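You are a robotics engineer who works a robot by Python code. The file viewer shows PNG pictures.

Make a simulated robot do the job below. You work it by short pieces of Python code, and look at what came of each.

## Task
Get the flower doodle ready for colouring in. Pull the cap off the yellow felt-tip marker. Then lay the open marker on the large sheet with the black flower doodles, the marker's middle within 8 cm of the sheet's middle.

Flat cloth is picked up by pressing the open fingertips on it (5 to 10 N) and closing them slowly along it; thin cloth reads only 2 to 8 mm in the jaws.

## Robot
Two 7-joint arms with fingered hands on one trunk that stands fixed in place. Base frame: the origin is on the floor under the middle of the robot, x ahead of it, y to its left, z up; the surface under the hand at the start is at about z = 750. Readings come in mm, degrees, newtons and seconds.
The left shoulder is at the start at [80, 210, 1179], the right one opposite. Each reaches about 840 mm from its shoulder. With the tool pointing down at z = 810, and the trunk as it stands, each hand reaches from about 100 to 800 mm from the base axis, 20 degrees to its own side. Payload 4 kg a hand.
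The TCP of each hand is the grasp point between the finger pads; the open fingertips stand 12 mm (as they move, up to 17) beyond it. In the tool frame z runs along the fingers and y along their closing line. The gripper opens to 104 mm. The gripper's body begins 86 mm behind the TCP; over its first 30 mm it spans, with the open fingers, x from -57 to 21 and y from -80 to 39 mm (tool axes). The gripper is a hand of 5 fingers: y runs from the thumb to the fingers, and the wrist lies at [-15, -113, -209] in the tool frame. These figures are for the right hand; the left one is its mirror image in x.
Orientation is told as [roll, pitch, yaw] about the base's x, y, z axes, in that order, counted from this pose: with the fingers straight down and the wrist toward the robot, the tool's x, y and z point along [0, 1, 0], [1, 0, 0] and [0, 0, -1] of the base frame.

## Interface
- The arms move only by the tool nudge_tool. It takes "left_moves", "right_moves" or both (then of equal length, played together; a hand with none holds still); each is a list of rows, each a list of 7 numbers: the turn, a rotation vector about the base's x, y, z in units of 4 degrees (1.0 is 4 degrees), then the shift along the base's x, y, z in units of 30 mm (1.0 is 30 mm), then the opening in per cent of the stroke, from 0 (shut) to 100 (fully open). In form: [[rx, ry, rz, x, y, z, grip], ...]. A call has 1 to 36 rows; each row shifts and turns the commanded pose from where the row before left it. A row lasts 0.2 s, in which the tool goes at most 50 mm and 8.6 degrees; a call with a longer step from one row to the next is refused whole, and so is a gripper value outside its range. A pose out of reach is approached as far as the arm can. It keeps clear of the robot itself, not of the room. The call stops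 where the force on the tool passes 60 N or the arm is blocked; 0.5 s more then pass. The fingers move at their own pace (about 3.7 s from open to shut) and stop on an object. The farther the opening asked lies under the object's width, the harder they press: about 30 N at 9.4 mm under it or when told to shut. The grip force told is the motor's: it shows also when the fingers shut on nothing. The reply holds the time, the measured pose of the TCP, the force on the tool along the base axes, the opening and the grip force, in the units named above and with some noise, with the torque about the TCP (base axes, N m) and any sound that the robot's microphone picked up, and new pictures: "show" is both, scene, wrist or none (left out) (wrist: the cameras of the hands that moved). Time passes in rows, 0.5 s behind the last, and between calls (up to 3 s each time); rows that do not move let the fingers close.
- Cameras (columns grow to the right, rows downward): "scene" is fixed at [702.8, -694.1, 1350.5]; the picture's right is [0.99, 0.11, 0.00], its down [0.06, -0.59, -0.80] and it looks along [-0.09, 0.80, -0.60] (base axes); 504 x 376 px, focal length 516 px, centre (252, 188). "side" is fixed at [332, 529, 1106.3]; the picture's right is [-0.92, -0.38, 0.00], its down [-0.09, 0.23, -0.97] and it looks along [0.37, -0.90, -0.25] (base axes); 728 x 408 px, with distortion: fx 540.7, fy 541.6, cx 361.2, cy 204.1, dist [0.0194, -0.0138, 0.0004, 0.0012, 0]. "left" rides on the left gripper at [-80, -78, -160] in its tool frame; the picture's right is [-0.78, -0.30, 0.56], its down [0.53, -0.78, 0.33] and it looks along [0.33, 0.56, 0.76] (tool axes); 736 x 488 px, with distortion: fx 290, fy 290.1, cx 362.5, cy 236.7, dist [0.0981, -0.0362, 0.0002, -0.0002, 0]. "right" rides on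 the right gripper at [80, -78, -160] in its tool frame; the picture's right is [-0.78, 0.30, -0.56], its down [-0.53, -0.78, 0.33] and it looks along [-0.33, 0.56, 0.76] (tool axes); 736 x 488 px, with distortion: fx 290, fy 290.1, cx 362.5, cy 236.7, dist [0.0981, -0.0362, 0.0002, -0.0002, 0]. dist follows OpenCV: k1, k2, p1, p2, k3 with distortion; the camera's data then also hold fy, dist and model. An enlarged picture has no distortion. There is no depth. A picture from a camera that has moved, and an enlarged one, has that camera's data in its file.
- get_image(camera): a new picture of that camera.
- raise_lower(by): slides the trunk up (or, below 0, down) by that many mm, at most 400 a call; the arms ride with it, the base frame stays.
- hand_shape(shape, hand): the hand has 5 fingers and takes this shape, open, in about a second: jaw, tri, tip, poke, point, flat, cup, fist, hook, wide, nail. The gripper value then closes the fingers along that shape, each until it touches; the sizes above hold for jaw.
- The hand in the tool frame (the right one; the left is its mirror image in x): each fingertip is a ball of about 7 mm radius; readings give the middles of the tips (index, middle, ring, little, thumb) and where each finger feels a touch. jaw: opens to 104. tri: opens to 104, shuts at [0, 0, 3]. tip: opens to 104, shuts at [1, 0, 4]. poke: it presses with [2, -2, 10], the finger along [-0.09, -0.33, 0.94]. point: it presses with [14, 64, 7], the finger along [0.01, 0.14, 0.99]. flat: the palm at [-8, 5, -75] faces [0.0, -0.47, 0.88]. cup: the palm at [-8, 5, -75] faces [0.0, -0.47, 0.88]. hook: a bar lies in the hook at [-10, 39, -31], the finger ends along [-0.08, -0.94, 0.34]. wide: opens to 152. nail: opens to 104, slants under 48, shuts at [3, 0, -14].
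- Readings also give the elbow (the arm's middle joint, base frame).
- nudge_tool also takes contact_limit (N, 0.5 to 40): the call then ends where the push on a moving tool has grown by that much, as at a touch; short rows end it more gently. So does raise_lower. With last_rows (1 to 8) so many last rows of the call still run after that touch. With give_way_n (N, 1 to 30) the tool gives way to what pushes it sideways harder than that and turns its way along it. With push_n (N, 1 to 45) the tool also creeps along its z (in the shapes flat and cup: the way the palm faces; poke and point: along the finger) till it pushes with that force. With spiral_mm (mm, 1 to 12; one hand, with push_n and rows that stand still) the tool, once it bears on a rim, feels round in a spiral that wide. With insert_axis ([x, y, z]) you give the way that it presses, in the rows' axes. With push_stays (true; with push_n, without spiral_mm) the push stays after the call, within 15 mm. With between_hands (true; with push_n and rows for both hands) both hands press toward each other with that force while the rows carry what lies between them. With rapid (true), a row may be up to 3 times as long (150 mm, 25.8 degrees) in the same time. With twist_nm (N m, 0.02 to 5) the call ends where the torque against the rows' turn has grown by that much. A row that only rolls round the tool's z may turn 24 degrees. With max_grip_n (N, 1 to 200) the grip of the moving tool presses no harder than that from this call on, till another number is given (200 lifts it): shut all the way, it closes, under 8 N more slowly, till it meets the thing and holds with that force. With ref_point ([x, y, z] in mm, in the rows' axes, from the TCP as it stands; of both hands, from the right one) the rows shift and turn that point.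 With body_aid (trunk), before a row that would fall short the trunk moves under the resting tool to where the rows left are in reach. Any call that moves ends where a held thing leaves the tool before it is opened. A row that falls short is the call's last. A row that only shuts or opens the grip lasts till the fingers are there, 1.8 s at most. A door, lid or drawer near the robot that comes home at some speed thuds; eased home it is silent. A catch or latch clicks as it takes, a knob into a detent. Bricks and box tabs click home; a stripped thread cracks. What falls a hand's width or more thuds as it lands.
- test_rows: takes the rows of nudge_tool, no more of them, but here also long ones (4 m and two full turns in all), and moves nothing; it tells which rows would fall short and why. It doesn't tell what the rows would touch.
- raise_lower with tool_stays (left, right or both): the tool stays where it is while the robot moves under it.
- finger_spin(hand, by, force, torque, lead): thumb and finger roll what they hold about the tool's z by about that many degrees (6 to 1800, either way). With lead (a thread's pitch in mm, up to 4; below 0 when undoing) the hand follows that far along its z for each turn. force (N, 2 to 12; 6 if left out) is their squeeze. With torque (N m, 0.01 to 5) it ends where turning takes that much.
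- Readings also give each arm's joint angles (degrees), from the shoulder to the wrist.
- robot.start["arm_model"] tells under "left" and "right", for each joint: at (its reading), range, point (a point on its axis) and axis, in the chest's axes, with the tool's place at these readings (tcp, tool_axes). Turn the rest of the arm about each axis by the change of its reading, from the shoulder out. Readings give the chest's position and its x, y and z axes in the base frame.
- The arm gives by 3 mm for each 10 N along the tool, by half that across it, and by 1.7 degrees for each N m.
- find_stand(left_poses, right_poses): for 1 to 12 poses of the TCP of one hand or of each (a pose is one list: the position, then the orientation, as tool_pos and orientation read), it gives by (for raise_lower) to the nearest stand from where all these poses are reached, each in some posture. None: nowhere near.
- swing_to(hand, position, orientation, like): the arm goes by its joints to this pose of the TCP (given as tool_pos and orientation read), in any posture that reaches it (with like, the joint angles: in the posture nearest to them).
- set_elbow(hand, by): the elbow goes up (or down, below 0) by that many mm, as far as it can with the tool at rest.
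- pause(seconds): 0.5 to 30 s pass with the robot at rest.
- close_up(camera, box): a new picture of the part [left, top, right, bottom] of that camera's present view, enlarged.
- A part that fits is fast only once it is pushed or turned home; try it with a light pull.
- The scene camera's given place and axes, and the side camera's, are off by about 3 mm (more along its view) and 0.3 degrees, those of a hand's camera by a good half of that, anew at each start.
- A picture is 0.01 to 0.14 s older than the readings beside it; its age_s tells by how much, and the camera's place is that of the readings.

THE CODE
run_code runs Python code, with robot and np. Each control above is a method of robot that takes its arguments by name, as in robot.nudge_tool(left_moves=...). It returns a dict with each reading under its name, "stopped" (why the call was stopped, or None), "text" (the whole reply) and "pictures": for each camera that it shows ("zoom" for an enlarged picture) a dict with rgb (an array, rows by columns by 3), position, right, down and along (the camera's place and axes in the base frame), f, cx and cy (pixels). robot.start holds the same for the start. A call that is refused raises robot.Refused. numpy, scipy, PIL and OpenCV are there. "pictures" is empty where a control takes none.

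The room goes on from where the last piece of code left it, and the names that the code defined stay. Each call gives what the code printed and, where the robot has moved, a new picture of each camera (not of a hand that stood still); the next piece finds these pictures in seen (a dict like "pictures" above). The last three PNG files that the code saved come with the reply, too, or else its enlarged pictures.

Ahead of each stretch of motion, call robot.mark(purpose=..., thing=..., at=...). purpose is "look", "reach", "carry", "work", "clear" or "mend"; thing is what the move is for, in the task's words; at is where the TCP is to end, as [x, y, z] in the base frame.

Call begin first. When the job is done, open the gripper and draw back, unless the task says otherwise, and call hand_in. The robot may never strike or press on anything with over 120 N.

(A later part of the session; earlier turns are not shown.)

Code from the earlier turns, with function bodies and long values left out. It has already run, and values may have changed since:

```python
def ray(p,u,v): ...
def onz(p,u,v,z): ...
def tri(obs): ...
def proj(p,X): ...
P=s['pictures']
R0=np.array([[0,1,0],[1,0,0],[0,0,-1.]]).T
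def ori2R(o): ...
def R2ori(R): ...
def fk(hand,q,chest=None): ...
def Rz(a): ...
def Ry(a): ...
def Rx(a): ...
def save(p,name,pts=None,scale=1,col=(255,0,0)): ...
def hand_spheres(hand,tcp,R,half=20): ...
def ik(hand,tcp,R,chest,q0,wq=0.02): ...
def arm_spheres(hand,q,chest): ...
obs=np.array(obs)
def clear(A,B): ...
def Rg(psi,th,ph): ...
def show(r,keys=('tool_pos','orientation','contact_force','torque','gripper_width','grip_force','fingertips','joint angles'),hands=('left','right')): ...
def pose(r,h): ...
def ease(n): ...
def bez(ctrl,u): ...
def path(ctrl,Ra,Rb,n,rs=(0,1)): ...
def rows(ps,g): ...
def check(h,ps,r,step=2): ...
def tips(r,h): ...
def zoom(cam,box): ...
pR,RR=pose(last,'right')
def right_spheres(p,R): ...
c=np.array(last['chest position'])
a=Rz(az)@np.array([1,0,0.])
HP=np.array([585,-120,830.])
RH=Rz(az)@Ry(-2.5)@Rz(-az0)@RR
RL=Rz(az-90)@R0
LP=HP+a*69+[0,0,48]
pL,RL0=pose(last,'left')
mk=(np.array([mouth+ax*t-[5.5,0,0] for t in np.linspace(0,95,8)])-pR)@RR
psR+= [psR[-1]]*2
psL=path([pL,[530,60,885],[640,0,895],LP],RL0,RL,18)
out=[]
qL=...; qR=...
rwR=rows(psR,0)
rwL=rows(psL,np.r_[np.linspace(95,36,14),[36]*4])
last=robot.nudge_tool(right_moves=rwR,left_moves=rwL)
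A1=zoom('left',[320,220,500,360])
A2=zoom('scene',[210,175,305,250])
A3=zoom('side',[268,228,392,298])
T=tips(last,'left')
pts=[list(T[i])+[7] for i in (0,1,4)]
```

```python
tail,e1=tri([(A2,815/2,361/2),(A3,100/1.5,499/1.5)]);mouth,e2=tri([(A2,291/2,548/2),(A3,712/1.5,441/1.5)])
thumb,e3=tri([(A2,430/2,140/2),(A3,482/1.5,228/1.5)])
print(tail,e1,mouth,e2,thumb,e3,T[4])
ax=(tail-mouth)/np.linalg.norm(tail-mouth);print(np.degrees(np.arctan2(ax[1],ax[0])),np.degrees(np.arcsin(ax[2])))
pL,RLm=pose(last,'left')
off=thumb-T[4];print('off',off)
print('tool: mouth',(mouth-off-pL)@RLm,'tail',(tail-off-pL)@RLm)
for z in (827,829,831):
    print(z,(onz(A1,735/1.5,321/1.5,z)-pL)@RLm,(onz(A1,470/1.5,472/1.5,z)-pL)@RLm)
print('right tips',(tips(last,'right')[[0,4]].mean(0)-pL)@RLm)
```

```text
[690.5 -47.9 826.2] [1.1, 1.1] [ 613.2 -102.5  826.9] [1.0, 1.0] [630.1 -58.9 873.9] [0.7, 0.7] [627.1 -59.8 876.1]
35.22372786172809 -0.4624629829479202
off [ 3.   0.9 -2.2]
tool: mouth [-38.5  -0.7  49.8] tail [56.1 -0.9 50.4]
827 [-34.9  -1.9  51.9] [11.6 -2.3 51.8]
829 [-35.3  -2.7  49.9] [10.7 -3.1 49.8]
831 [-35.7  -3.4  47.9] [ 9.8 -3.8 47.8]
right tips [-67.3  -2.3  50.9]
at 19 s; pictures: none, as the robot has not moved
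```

```python
E=pL+RLm@[0,-1.7,48.0]
ps=path([pL,E],RLm,RL,8)
rw=rows(ps,[35,35,35,35,35,33,30,27])+[[0,0,0,0,0,0,g] for g in (21,16,0,0,0)]
robot.mark(purpose='reach',thing='barrel of the yellow felt-tip marker',at=[float(x) for x in E])
last=robot.nudge_tool(left_moves=rw);show(last)
A1=zoom('left',[300,200,500,360]);A2=zoom('scene',[205,190,300,262]);A3=zoom('side',[268,235,392,305])
```

```text
stopped None
  clock 23.7
  left_tool_pos [640.5, -77.1, 831.6]
  left_orientation [0.0, -0.1, -54.9]
  left_contact_force [0.6, 0.1, -0.4]
  left_mean force [-0.3, 0.53, -0.17]
  left_torque [-0.01, -0.02, 0.01]
  left_gripper_width 12.4
  left_grip_force 30.1
  left_shape tri
  left_fingertips [[-7.5, 12.8, 3.4], [7.1, 13.2, 2.8], [25.4, -5.0, -64.7], [37.0, -5.7, -69.7], [-0.8, -8.9, 0.5]]
  left_touch [[-7.8, 8.1, 2.6], [6.5, 7.6, 2.7], None, None, [-1.6, -4.6, 1.1]]
  left_joint angles [-20.5, 67.2, 0.6, 46.1, 19.7, -81.9, -32.1]
  left_elbow [330.2, 115.9, 908.9]
  right_tool_pos [584.5, -119.8, 831.0]
  right_orientation [-47.7, 1.0, 121.7]
  right_contact_force [-0.4, 0.2, 0.1]
  right_mean force [0.25, -0.59, -0.19]
  right_torque [-0.02, 0.04, -0.02]
  right_gripper_width 15.2
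  right_grip_force 22.6
  right_shape tip
  right_fingertips [[2.7, 10.9, 3.7], [-7.9, -1.7, -58.8], [-25.0, -4.1, -65.3], [-37.5, -5.9, -70.0], [1.2, -10.5, 2.7]]
  right_touch [[1.0, 8.2, 3.5], None, None, None, [1.1, -7.1, 2.2]]
  right_joint angles [21.4, 46.5, -18.1, 76.4, 70.5, -97.2, -120.4]
  right_elbow [263.8, -288.9, 819.6]
  left joints allow a turn about the tool's z of [30.0, -100.0]
  trunk travel left (down, up) [-414.0, 426.0]
  chest position [3.6, -1.3, 1038.4]
at 24 s; pictures: scene, left, side, 075_zoom.png, 076_zoom.png, 077_zoom.png
```

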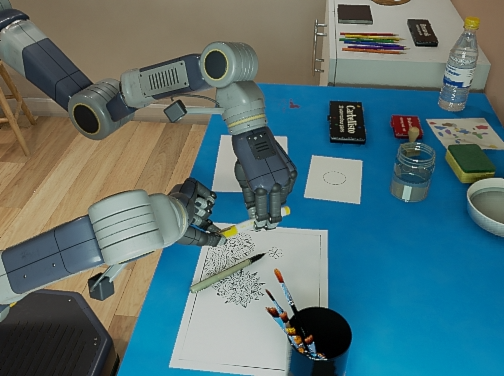

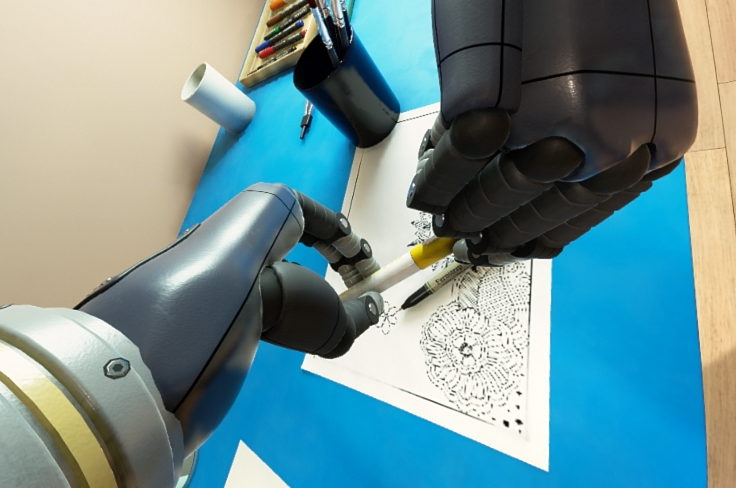

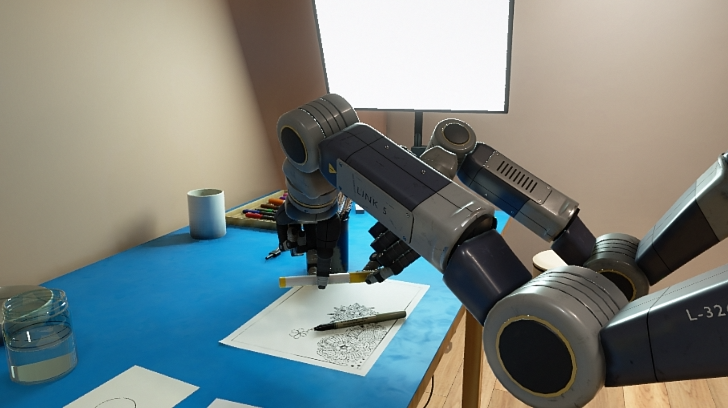

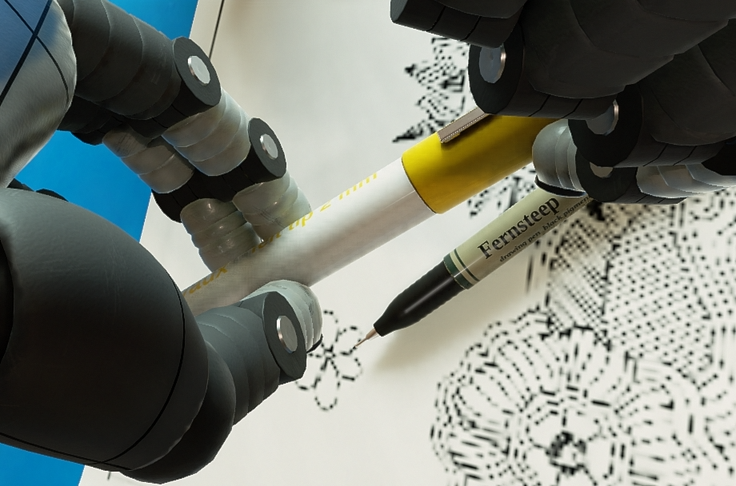

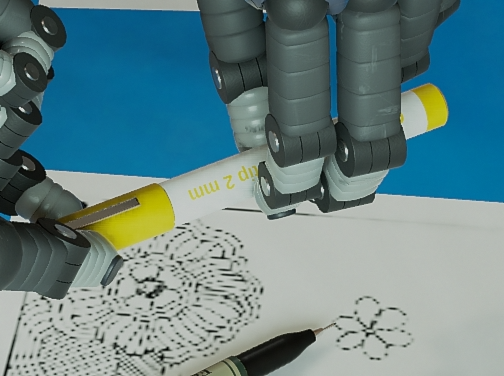

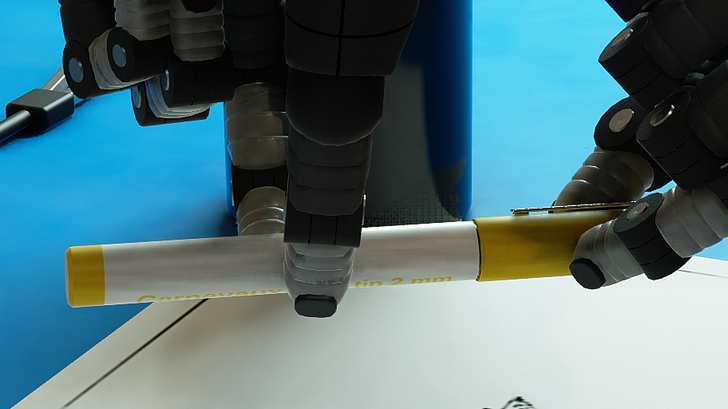

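```python
pR,RR=pose(last,'right')
d=-Rz(35.1)@np.array([1,0,0.])
steps=[0,1,1.5,1.5,2,2,2,2,2]
rw=[[0,0,0]+[float(x) for x in d*st/30]+[0] for st in steps]
robot.mark(purpose='work',thing='cap of the yellow felt-tip marker',at=[float(x) for x in pR+d*55])
last=robot.nudge_tool(right_moves=rw,max_grip_n=30);show(last)
A1=zoom('left',[300,200,500,360]);A2=zoom('scene',[195,190,300,268]);A3=zoom('side',[268,235,402,310])
```

```text
stopped None
  clock 25.9
  left_tool_pos [640.3, -77.2, 831.2]
  left_orientation [0.1, 0.1, -54.9]
  left_contact_force [-0.2, -0.4, 0.3]
  left_torque [-0.03, -0.01, -0.02]
  left_gripper_width 12.4
  left_grip_force 30.1
  left_shape tri
  left_fingertips [[-7.5, 12.8, 3.4], [8.2, 11.8, 3.6], [25.4, -5.0, -64.7], [37.0, -5.7, -69.7], [-0.8, -8.9, 0.5]]
  left_touch [[-8.2, 9.5, 2.9], [8.2, 7.6, 2.8], None, None, [-1.0, -4.7, 1.0]]
  left_joint angles [-20.5, 67.3, 0.6, 46.0, 19.7, -81.9, -32.1]
  left_elbow [331.4, 115.5, 904.5]
  right_tool_pos [573.3, -128.0, 830.1]
  right_orientation [-47.7, 1.0, 121.7]
  right_contact_force [0.2, -0.6, -0.6]
  right_torque [0.0, 0.03, 0.02]
  right_gripper_width 13.9
  right_grip_force 30.6
  right_shape tip
  right_fingertips [[1.4, 10.9, 2.2], [-7.9, -1.7, -58.8], [-25.0, -4.1, -65.3], [-37.5, -5.9, -70.0], [1.2, -10.5, 2.7]]
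  right_touch [[0.7, 7.6, 2.3], None, None, None, [1.2, -6.9, 2.1]]
  right_joint angles [22.8, 44.9, -17.8, 78.9, 70.7, -98.7, -120.1]
  right_elbow [262.3, -291.2, 816.6]
  right joints allow a turn about the tool's z of [360.0, -150.0]
  trunk travel left (down, up) [-414.0, 426.0]
  chest position [3.6, -1.3, 1038.4]
  heard pop
at 26 s; pictures: scene, right, side, 080_zoom.png, 081_zoom.png, 082_zoom.png
```

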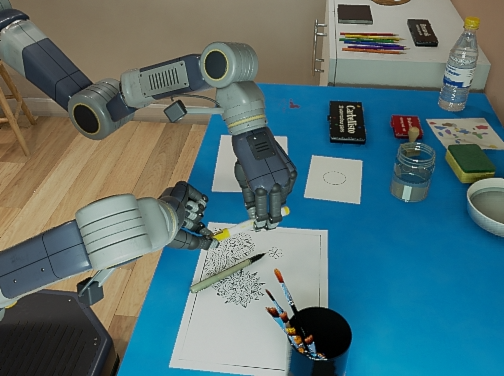

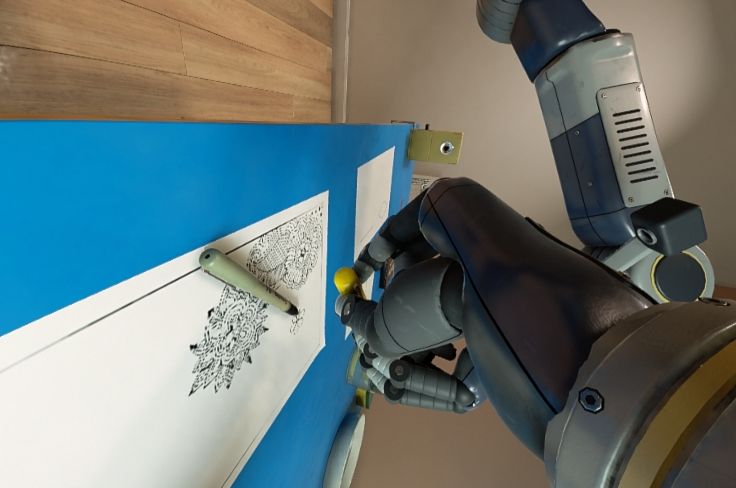

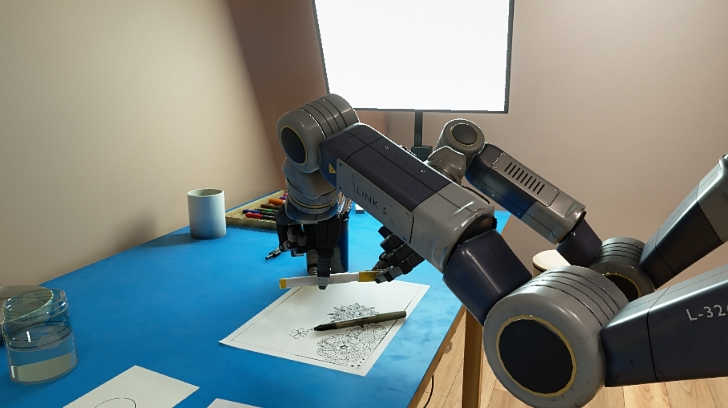

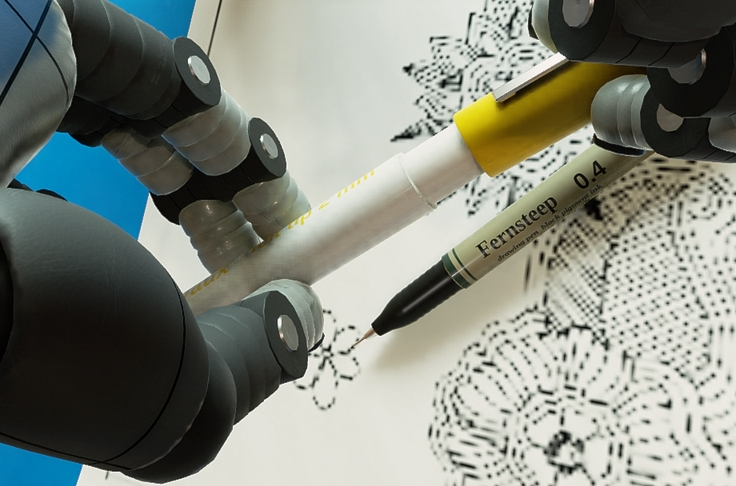

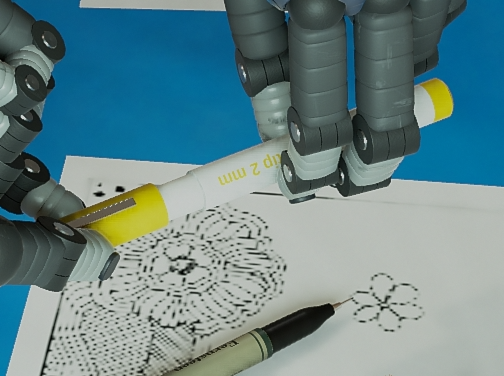

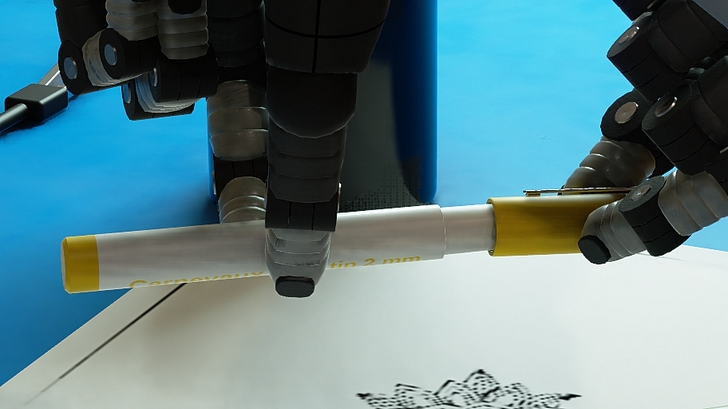

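```python
pR,RR=pose(last,'right')
steps=[4,7,9,9,9,6]
rw=[[0,0,0]+[float(x) for x in d*st/30]+[0] for st in steps]
robot.mark(purpose='work',thing='cap of the yellow felt-tip marker',at=[float(x) for x in pR+d*44])
last=robot.nudge_tool(right_moves=rw,max_grip_n=18);show(last)
A1=zoom('left',[320,180,560,360]);A2=zoom('scene',[165,190,300,285]);A3=zoom('side',[268,225,432,320])
```

```text
stopped None
  clock 27.6
  left_tool_pos [640.3, -77.2, 831.2]
  left_orientation [0.1, 0.1, -54.9]
  left_contact_force [-0.1, -0.4, -0.1]
  left_torque [-0.02, 0.0, 0.04]
  left_gripper_width 12.8
  left_grip_force 30.1
  left_shape tri
  left_fingertips [[-6.9, 12.8, 2.5], [11.0, 11.7, 2.7], [25.1, -4.8, -66.4], [37.0, -5.7, -69.7], [0.0, -8.5, 1.2]]
  left_touch [[-7.5, 8.8, 3.2], [10.2, 8.0, 2.1], None, None, [-0.3, -5.2, 0.8]]
  left_joint angles [-20.5, 67.3, 0.6, 46.0, 19.7, -81.9, -32.1]
  left_elbow [331.4, 115.5, 904.5]
  right_tool_pos [537.4, -153.9, 830.4]
  right_orientation [-47.7, 1.0, 121.6]
  right_contact_force [0.9, 0.2, 0.9]
  right_torque [0.0, 0.0, 0.0]
  right_gripper_width 12.8
  right_grip_force 18.3
  right_shape tip
  right_fingertips [[2.7, 11.7, 2.8], [-7.9, -1.7, -58.8], [-25.0, -4.1, -65.3], [-37.5, -5.9, -70.0], [0.9, -11.6, 2.7]]
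  right_touch [[1.7, 6.6, 3.8], None, None, None, [1.1, -6.4, 2.0]]
  right_joint angles [27.6, 40.3, -16.6, 86.8, 72.0, -104.2, -119.3]
  right_elbow [233.7, -296.6, 800.1]
  right joints allow a turn about the tool's z of [230.0, -150.0]
  trunk travel left (down, up) [-414.0, 426.0]
  chest position [3.4, -1.4, 1038.4]
at 28 s; pictures: scene, right, side, 085_zoom.png, 086_zoom.png, 087_zoom.png
```

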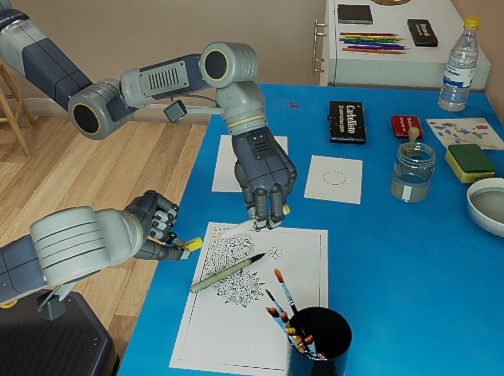

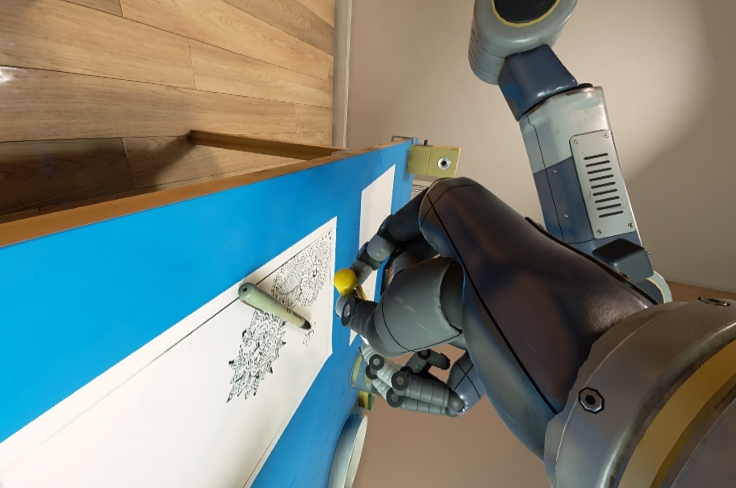

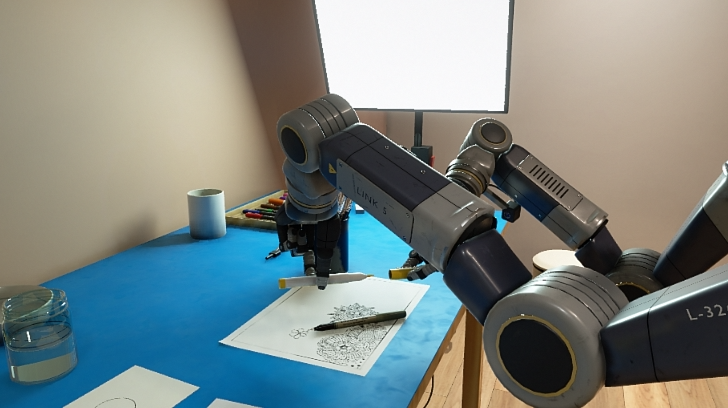

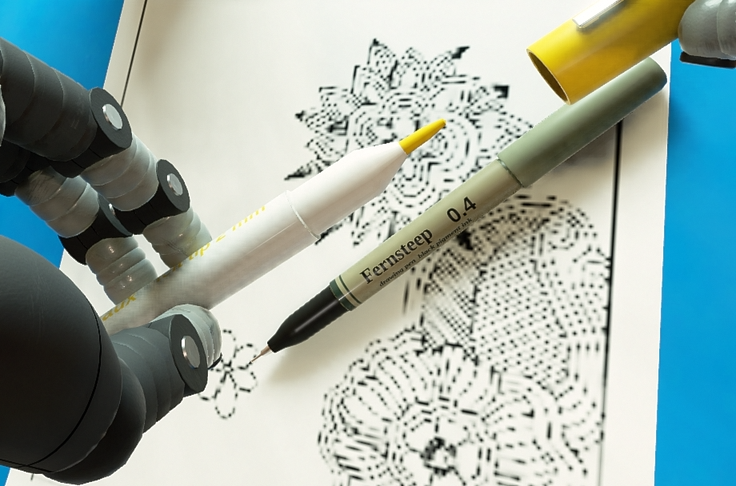

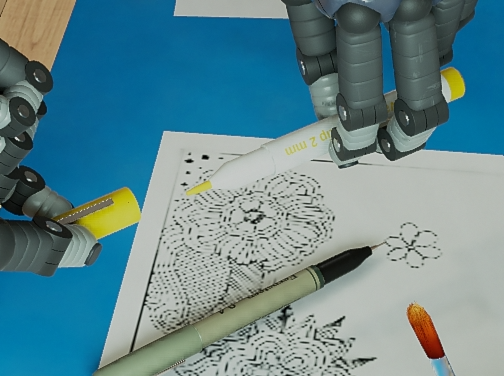

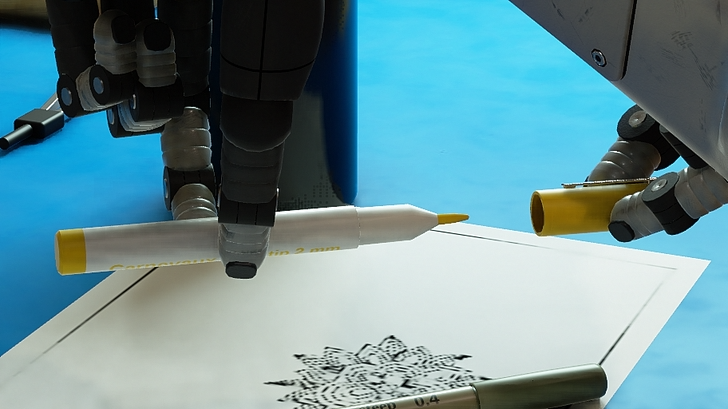

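```python
tail,e1=tri([(A2,459,82),(A3,58,252)]);nib,e2=tri([(A2,187,193),(A3,469,217)])
ax=(tail-nib)/np.linalg.norm(tail-nib);print(tail,nib,e1,e2,np.linalg.norm(tail-nib),np.degrees(np.arctan2(ax[1],ax[0])),np.degrees(np.arcsin(ax[2])))
pL,RLm=pose(last,'left');pR,RR=pose(last,'right')
print('middle in tool',((tail+nib)/2-off-pL)@RLm)
cm,e=tri([(A2,133,204),(A3,537,213)]);print('cap mouth',cm,e,cm-pR,'before',mouth-[584.7,-119.9,830.9])
LE=np.array([648,-142,774.]);RLE=Rz(-46)@R0
RE=np.array([582,-345,776.]);RRE=Rz(-35)@RR
n=14
psR=path([pR,[535,-230,835],[575,-340,835],RE],RR,RRE,n,(0,0.9))
psL=path([pL,[644,-105,832],[648,-142,820],LE],RLm,RLE,n,(0,0.9))
qR=np.array(last['right_joint angles']);qL=np.array(last['left_joint angles'])
out=[]
for (p,R),(p2,R2) in zip(psR,psL):
    qR,eR=ik('right',p,R,c,qR);qL,eL=ik('left',p2,R2,c,qL)
    SR=np.r_[right_spheres(p,R),arm_spheres('right',qR,c)];SL=np.r_[hand_spheres('left',p2,R2,14),arm_spheres('left',qL,c)]
    out.append([eR,eL,clear(SR,SL),clear(SR,obs),clear(SL,obs)])
print(np.array(out).T,qR,qL);print(arm_spheres('right',qR,c))
rwR=rows(psR,0);rwL=rows(psL,0)
ex=[[0,0,0,0,0,-0.45,0]]
print(robot.test_rows(right_moves=rwR+ex,left_moves=rwL+ex)['text'])
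save(P['side'],'a.png',[[582,-345,757,25],[648,-142,757,10]],1.4)
```

```text
[689.5 -46.4 828.9] [ 584.7 -126.1  826.7] [0.9, 0.9] [0.5, 0.5] 131.6757309475528 37.24440156175427 0.9363315084053289
middle in tool [-10.8   4.5   1.2]
cap mouth [ 564.7 -135.6  827.6] [0.3, 0.3] [27.3 18.3 -2.8] before [28.5 17.4 -4. ]
[[  0.    0.    0.    0.    0.    0.    0.    0.    0.    0.    0.    0.    0.    0.    0. ]
 [  0.    0.    0.    0.    0.    0.    0.    0.    0.    0.    0.    0.    0.    0.    0. ]
 [ 85.5  88.5  92.6  97.7 103.9 110.8 114.6 119.2 124.3 129.4 133.9 137.5 139.9 141.5 142.1]
 [144.9 147.5 150.7 154.2 143.4 132.9 122.3 111.2 103.5  99.6  97.3  97.5  97.9 100.3 102.6]
 [148.6 145.1 140.6 135.2 129.1 122.8 116.6 109.9 104.3 100.1  96.8  94.2  92.4  91.8  91.5]] [  40.5   36.3   -9.8   79.2   58.9  -89.5 -121.4] [-27.   68.4  -1.5  31.9  13.3 -65.2 -19.7]
[[ 201.3 -317.8  785.1   58. ]
 [ 234.1 -336.3  805.8   58. ]
 [ 266.9 -354.8  826.5   58. ]
 [ 299.7 -373.2  847.2   58. ]
 [ 332.5 -391.7  867.9   58. ]
 [ 365.3 -410.2  888.5   58. ]
 [ 398.1 -428.6  909.2   58. ]
 [ 431.  -447.1  929.9   58. ]]
every row is in reach
left fingertips at the last pose, as now bent (base frame): [[651.0, -157.0, 757.0], [664.0, -144.0, 757.0], [662.0, -122.0, 826.0], [670.0, -113.0, 830.0], [641.0, -137.0, 759.0]]
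right fingertips at the last pose, as now bent (base frame): [[583.0, -334.0, 759.0], [543.0, -343.0, 809.0], [550.0, -345.0, 825.0], [555.0, -347.0, 838.0], [582.0, -357.0, 762.0]]
at 28 s; pictures: scene, side, a.png
```

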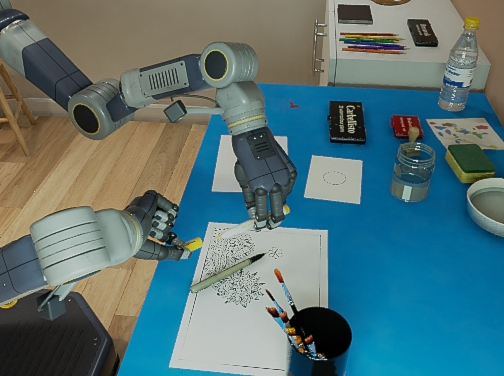

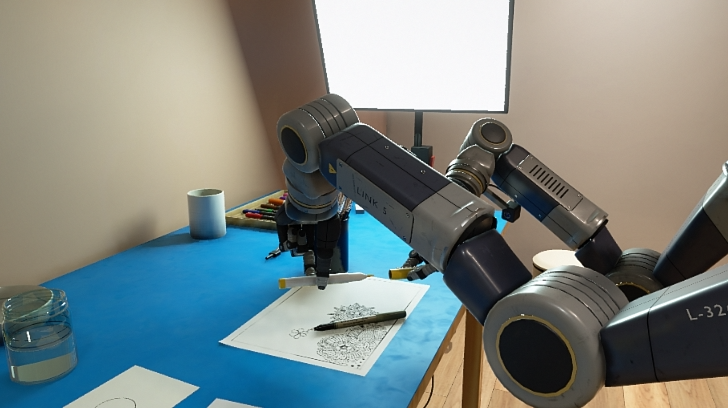

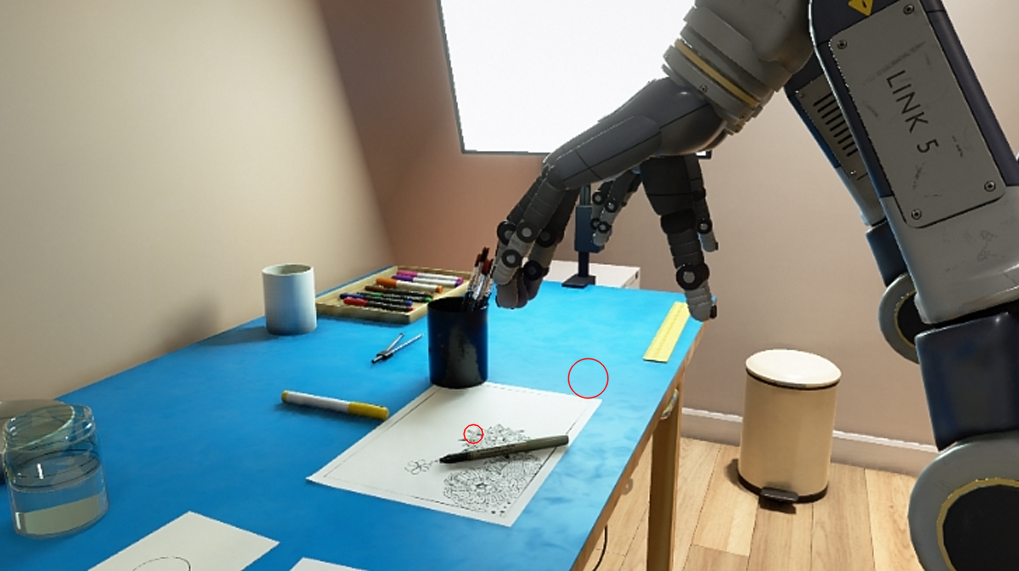

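```python
robot.mark(purpose='carry',thing='open yellow marker',at=[648,-142,762])
last=robot.nudge_tool(right_moves=rwR,left_moves=rwL);print(last['stopped'],last['left_tool_pos'],last['right_tool_pos'],last['left_gripper_width'],last['right_gripper_width'])
if last['stopped'] is None:
    rw=[[0,0,0,0,0,-st/30,0] for st in (3,3,2,1.5,1,1,1,1,1,1)]
    last=robot.nudge_tool(left_moves=rw,contact_limit=2,max_grip_n=12)
show(last)
A1=zoom('left',[280,200,520,380]);A2=zoom('scene',[195,235,315,325]);A3=zoom('side',[268,260,412,345])
```

```text
None [646.8, -142.8, 772.7] [580.5, -343.6, 776.7] 13.0 13.4
stopped stopped in row 9 (left hand): the force on the tool changed by as much as was asked; the commanded pose now lies on the row's line, as far along as the tool got
  clock 33.1
  left_tool_pos [648.2, -142.9, 761.4]
  left_orientation [0.0, 0.1, -46.3]
  left_contact_force [0.0, 1.1, 0.5]
  left_torque [0.0, -0.01, -0.01]
  left_gripper_width 12.4
  left_grip_force 11.8
  left_shape tri
  left_fingertips [[-7.8, 12.3, 3.2], [9.1, 13.7, 2.2], [25.1, -4.8, -66.4], [37.1, -4.7, -70.3], [-0.2, -10.7, 1.9]]
  left_touch [[-7.7, 7.3, 3.1], [8.9, 7.4, 3.2], None, None, [0.2, -4.7, 1.7]]
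  left_joint angles [-27.1, 67.1, -1.6, 32.4, 13.5, -64.4, -20.1]
  left_elbow [316.2, 86.7, 901.5]
  right_tool_pos [580.4, -343.4, 776.6]
  right_orientation [-47.6, 1.3, 86.8]
  right_contact_force [0.6, 0.3, -0.2]
  right_torque [0.01, 0.0, 0.03]
  right_gripper_width 13.4
  right_grip_force 17.7
  right_shape tip
  right_fingertips [[1.1, 11.2, 3.4], [-7.9, -1.7, -58.8], [-25.0, -4.1, -65.3], [-37.5, -5.9, -70.0], [0.3, -11.7, 1.8]]
  right_touch [[0.8, 7.0, 3.1], None, None, None, [0.9, -6.8, 1.8]]
  right_joint angles [40.2, 36.0, -9.3, 80.2, 58.5, -90.2, -121.4]
  right_elbow [200.1, -314.6, 783.9]
  left joints allow a turn about the tool's z of [20.0, -70.0]
  trunk travel left (down, up) [-414.0, 426.0]
  chest position [3.4, -1.0, 1038.9]
  stopped in row 9 (left hand) the force on the tool changed by as much as was asked; the commanded pose now lies on the row's line, as far along as the tool got
at 33 s; pictures: scene, right, left, side, 093_zoom.png, 094_zoom.png, 095_zoom.png
```

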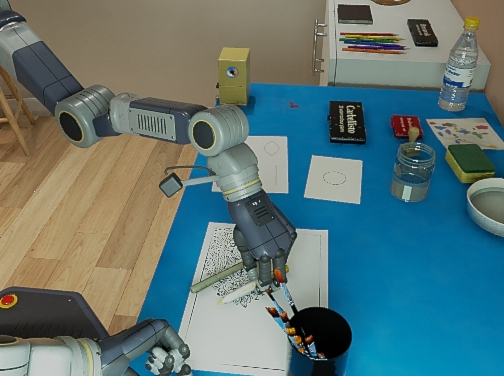

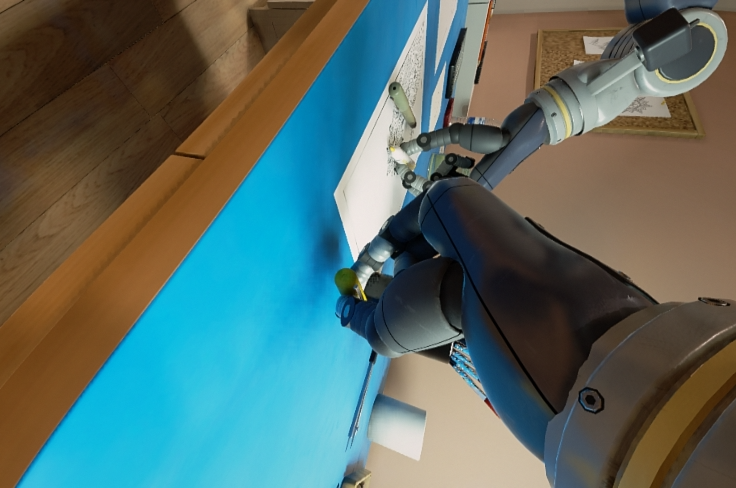

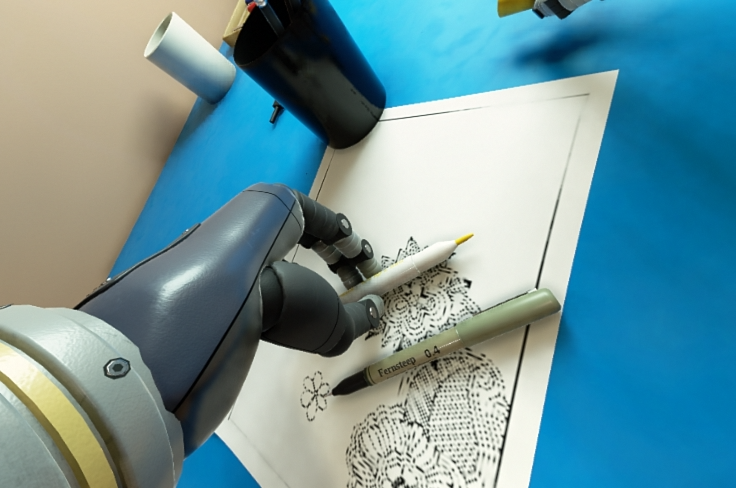

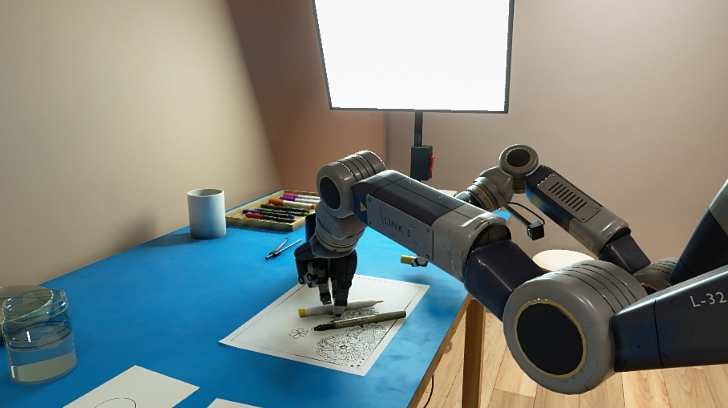

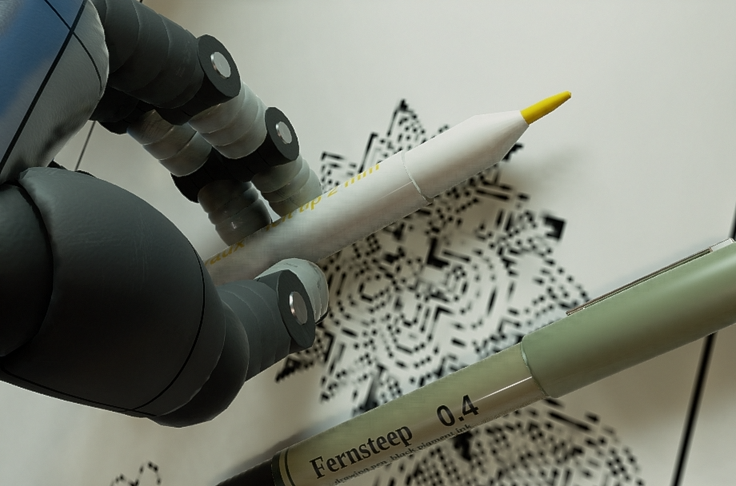

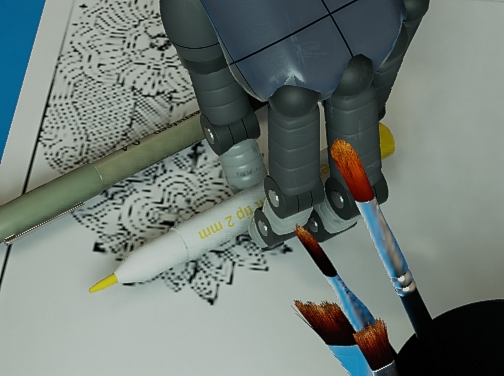

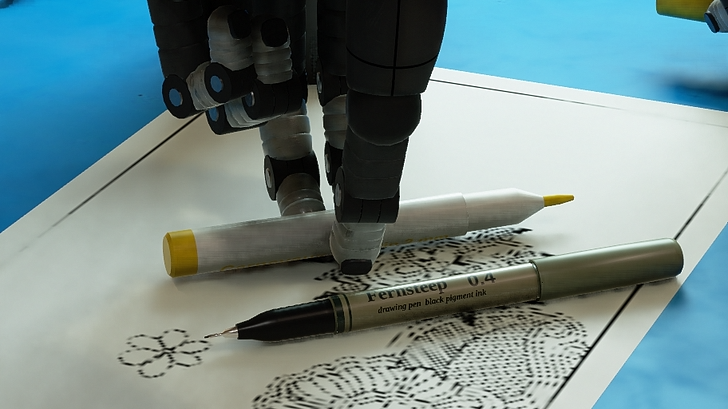

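```python
pL,RLm=pose(last,'left')
LB=np.array([570,-10,890.])
robot.mark(purpose='clear',thing='open yellow marker',at=[float(x) for x in LB])
rw=[[0,0,0,0,0,dz/30,g] for dz,g in ((0,13),(0.3,16),(0.3,16),(0.2,19),(0,19),(0,19),(0.3,22),(0.3,25),(0.3,28))]
p1=pL+[0,0,1.4]
ps=path([p1,p1+[0,0,70],p1+[-15,25,120],LB],RLm,RLm,12)
rw+=rows(ps,[28,28,30,35,40,45,50,55,60,65,70,70])
print(robot.test_rows(left_moves=rw)['text'][:60])
last=robot.nudge_tool(left_moves=rw);show(last,hands=('left',))
A2=zoom('scene',[160,210,345,376]);A3=zoom('side',[210,240,445,385])
```

```text
every row is in reach
left fingertips at the last pose, as n
stopped None
  clock 38.5
  left_tool_pos [568.8, -9.6, 889.7]
  left_orientation [0.0, 0.1, -46.3]
  left_contact_force [0.5, 0.2, 0.2]
  left_torque [0.01, 0.0, -0.01]
  left_gripper_width 73.5
  left_grip_force 0.1
  left_shape tri
  left_fingertips [[-9.0, 43.2, 3.7], [8.5, 43.2, 3.8], [25.2, -7.2, -55.3], [36.0, -9.1, -62.2], [0.1, -43.8, 2.4]]
  left_joint angles [-17.3, 59.1, 0.8, 78.0, 16.9, -103.2, -20.6]
  left_elbow [317.2, 137.3, 867.5]
  left joints allow a turn about the tool's z of [80.0, -130.0]
  trunk travel left (down, up) [-414.0, 426.0]
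  chest position [3.4, -0.7, 1038.9]
at 38 s; pictures: scene, left, side, 099_zoom.png, 100_zoom.png
```

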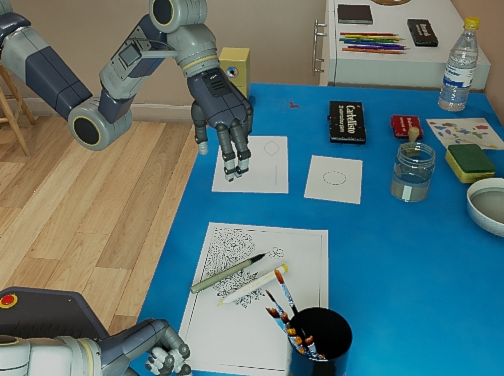

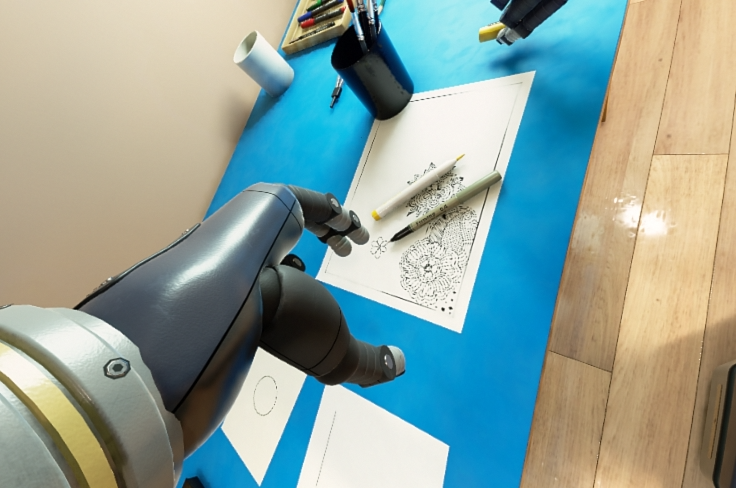

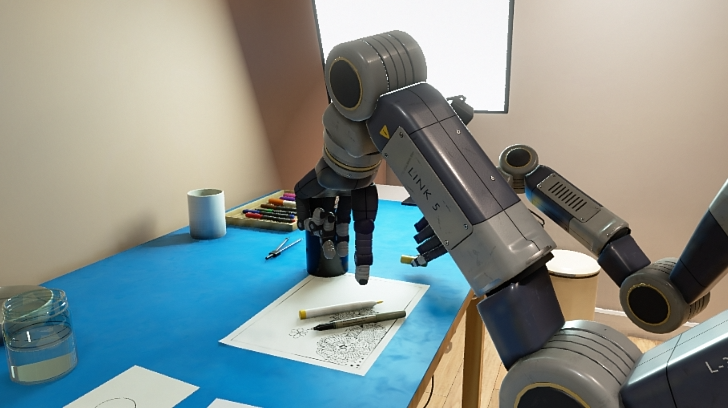

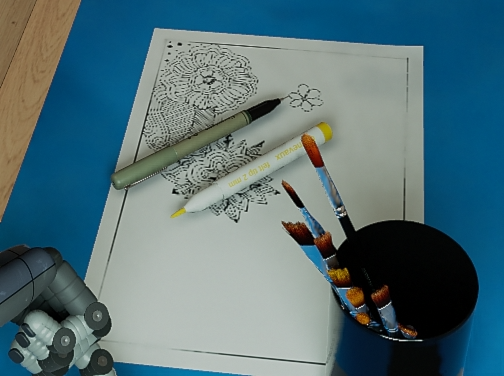

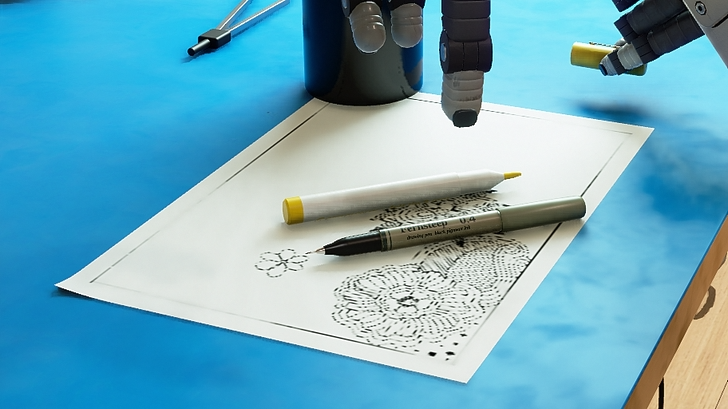

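```python
m1=(tri([(A2,331,129),(A3,285,211)])[0]+tri([(A2,171,217),(A3,521,174)])[0])/2;print('marker middle',m1)
robot.mark(purpose='carry',thing='cap of the yellow felt-tip marker',at=[580.5,-343.5,762])
rw=[[0,0,0,0,0,-st/30,0] for st in (3,4,3,2,1,1,1,1,1,1)]
last=robot.nudge_tool(right_moves=rw,contact_limit=2,max_grip_n=10);show(last,hands=('right',))
A1=zoom('right',[270,225,435,360]);A3=zoom('side',[380,240,460,290])
```

```text
marker middle [ 644.9 -149.6  757.1]
stopped stopped in row 10 (right hand): the force on the tool changed by as much as was asked; the commanded pose now lies on the row's line, as far along as the tool got
  clock 40.9
  right_tool_pos [580.4, -344.0, 761.3]
  right_orientation [-47.6, 1.3, 86.8]
  right_contact_force [0.3, 1.0, 0.5]
  right_torque [-0.03, -0.03, 0.03]
  right_gripper_width 13.3
  right_grip_force 10.2
  right_shape tip
  right_fingertips [[2.0, 12.2, 2.5], [-7.9, -1.7, -58.8], [-25.0, -4.1, -65.3], [-37.5, -5.9, -70.0], [1.1, -12.4, 1.9]]
  right_touch [[0.6, 7.6, 2.8], None, None, None, [1.2, -6.9, 2.1]]
  right_joint angles [40.2, 34.6, -9.4, 79.2, 58.3, -89.0, -123.4]
  right_elbow [196.3, -314.1, 782.3]
  right joints allow a turn about the tool's z of [100.0, -210.0]
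  trunk travel left (down, up) [-414.0, 426.0]
  chest position [3.3, -0.6, 1038.9]
  stopped in row 10 (right hand) the force on the tool changed by as much as was asked; the commanded pose now lies on the row's line, as far along as the tool got
at 41 s; pictures: scene, right, side, 103_zoom.png, 104_zoom.png
```

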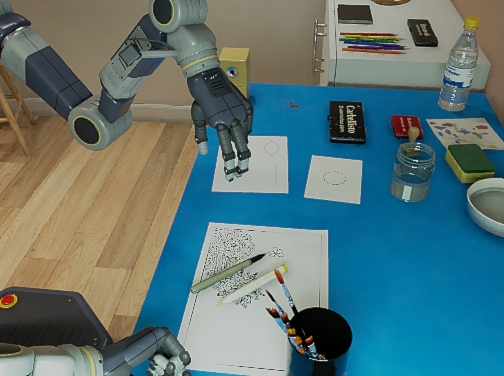

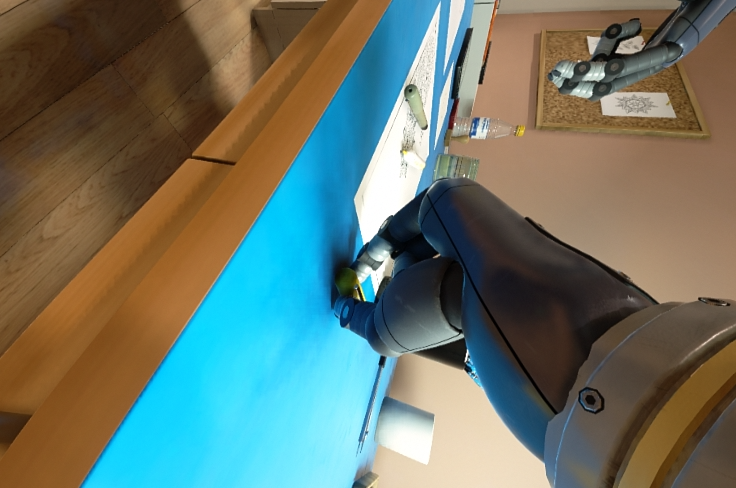

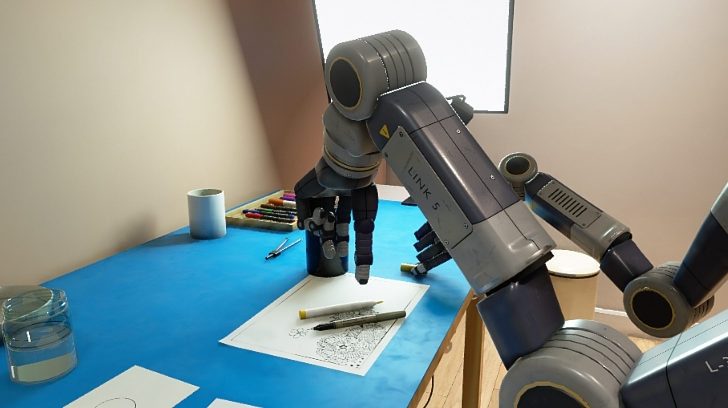

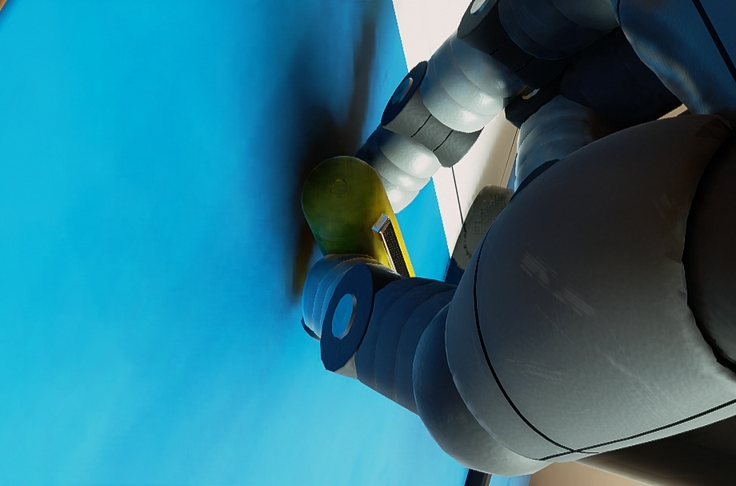

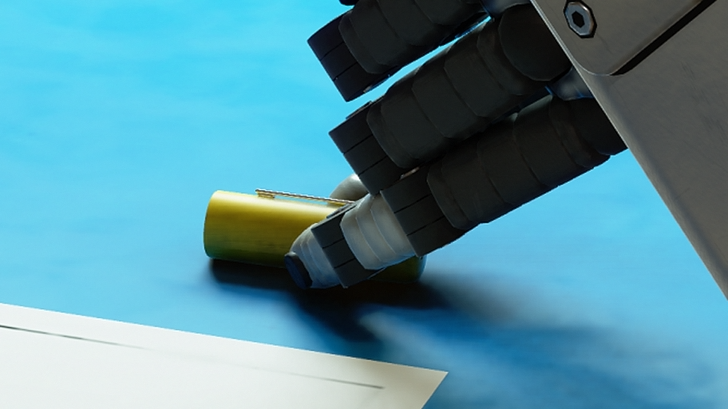

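```python
pR,RR=pose(last,'right')
RB=np.array([520,-335,880.])
robot.mark(purpose='clear',thing='cap of the yellow felt-tip marker',at=[float(x) for x in RB])
rw=[[0,0,0,0,0,dz/30,g] for dz,g in ((0,14),(0.3,17),(0.3,20),(0.2,23),(0.3,27),(0.3,32),(0.3,36))]
p1=pR+[0,0,1.7]
ps=path([p1,p1+[0,0,60],RB],RR,RR,10)
rw+=rows(ps,[38,42,46,50,55,60,65,70,70,70])
print(robot.test_rows(right_moves=rw)['text'][:60])
last=robot.nudge_tool(right_moves=rw);show(last,hands=('right',))
A1=zoom('left',[300,0,640,340]);A2=zoom('scene',[160,210,345,376]);A3=zoom('side',[210,240,445,385])
```

```text
every row is in reach
right fingertips at the last pose, as 
stopped None
  clock 45.1
  right_tool_pos [521.6, -335.6, 880.8]
  right_orientation [-47.7, 1.2, 86.8]
  right_contact_force [0.1, 0.3, 0.3]
  right_torque [-0.02, -0.01, 0.03]
  right_gripper_width 75.8
  right_grip_force 0.1
  right_shape tip
  right_fingertips [[0.5, 42.2, 3.9], [-9.2, -4.1, -46.6], [-25.6, -6.8, -55.9], [-35.7, -8.3, -62.5], [0.6, -45.0, 2.6]]
  right_joint angles [42.9, 41.2, -6.3, 97.4, 63.1, -105.6, -104.5]
  right_elbow [212.6, -333.3, 803.6]
  right joints allow a turn about the tool's z of [360.0, -150.0]
  trunk travel left (down, up) [-414.0, 426.0]
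  chest position [3.2, -0.7, 1038.9]
at 45 s; pictures: scene, right, side, 108_zoom.png, 109_zoom.png, 110_zoom.png
```

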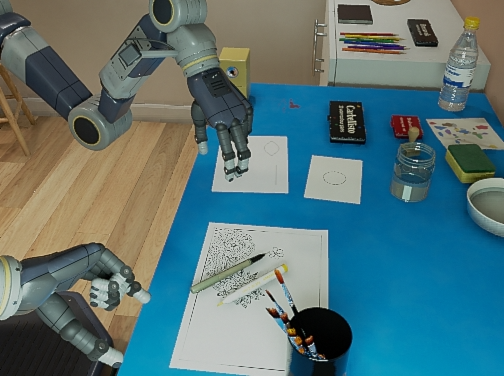

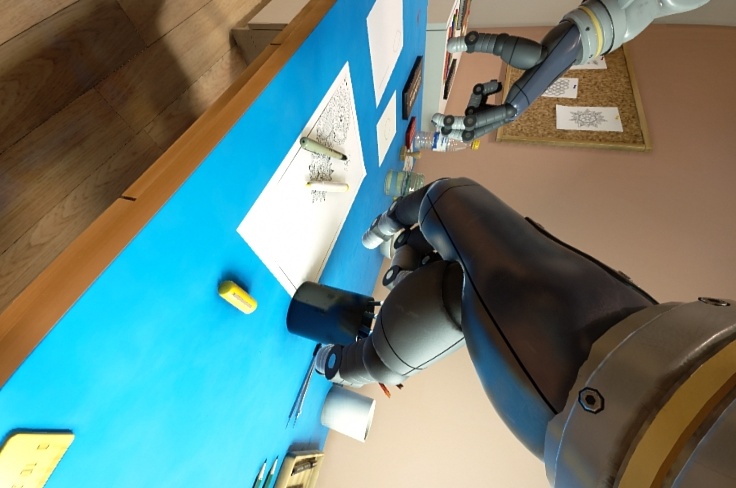

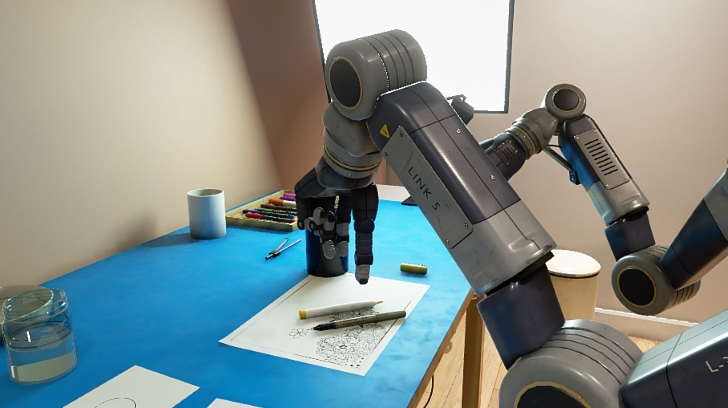

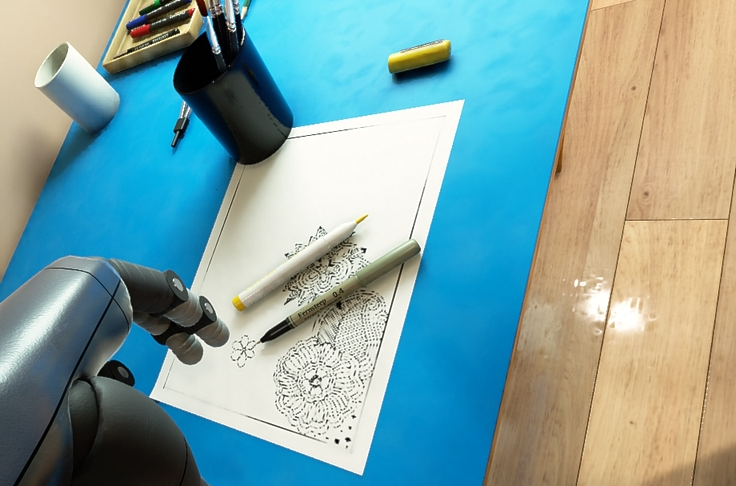

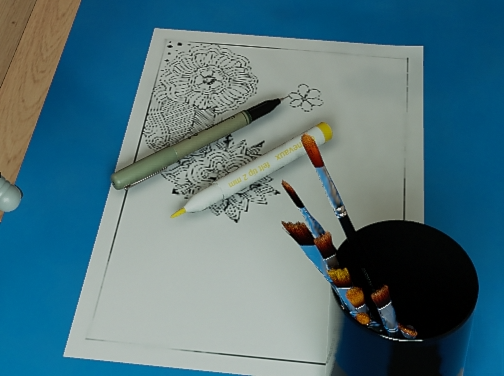

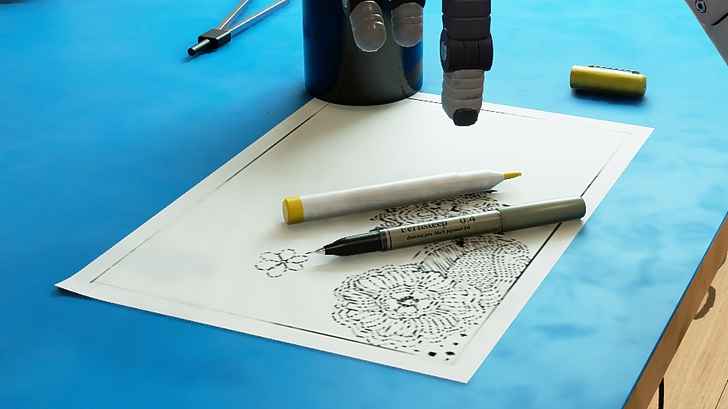

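Request:
hand_in()

```text
Handed in.
```

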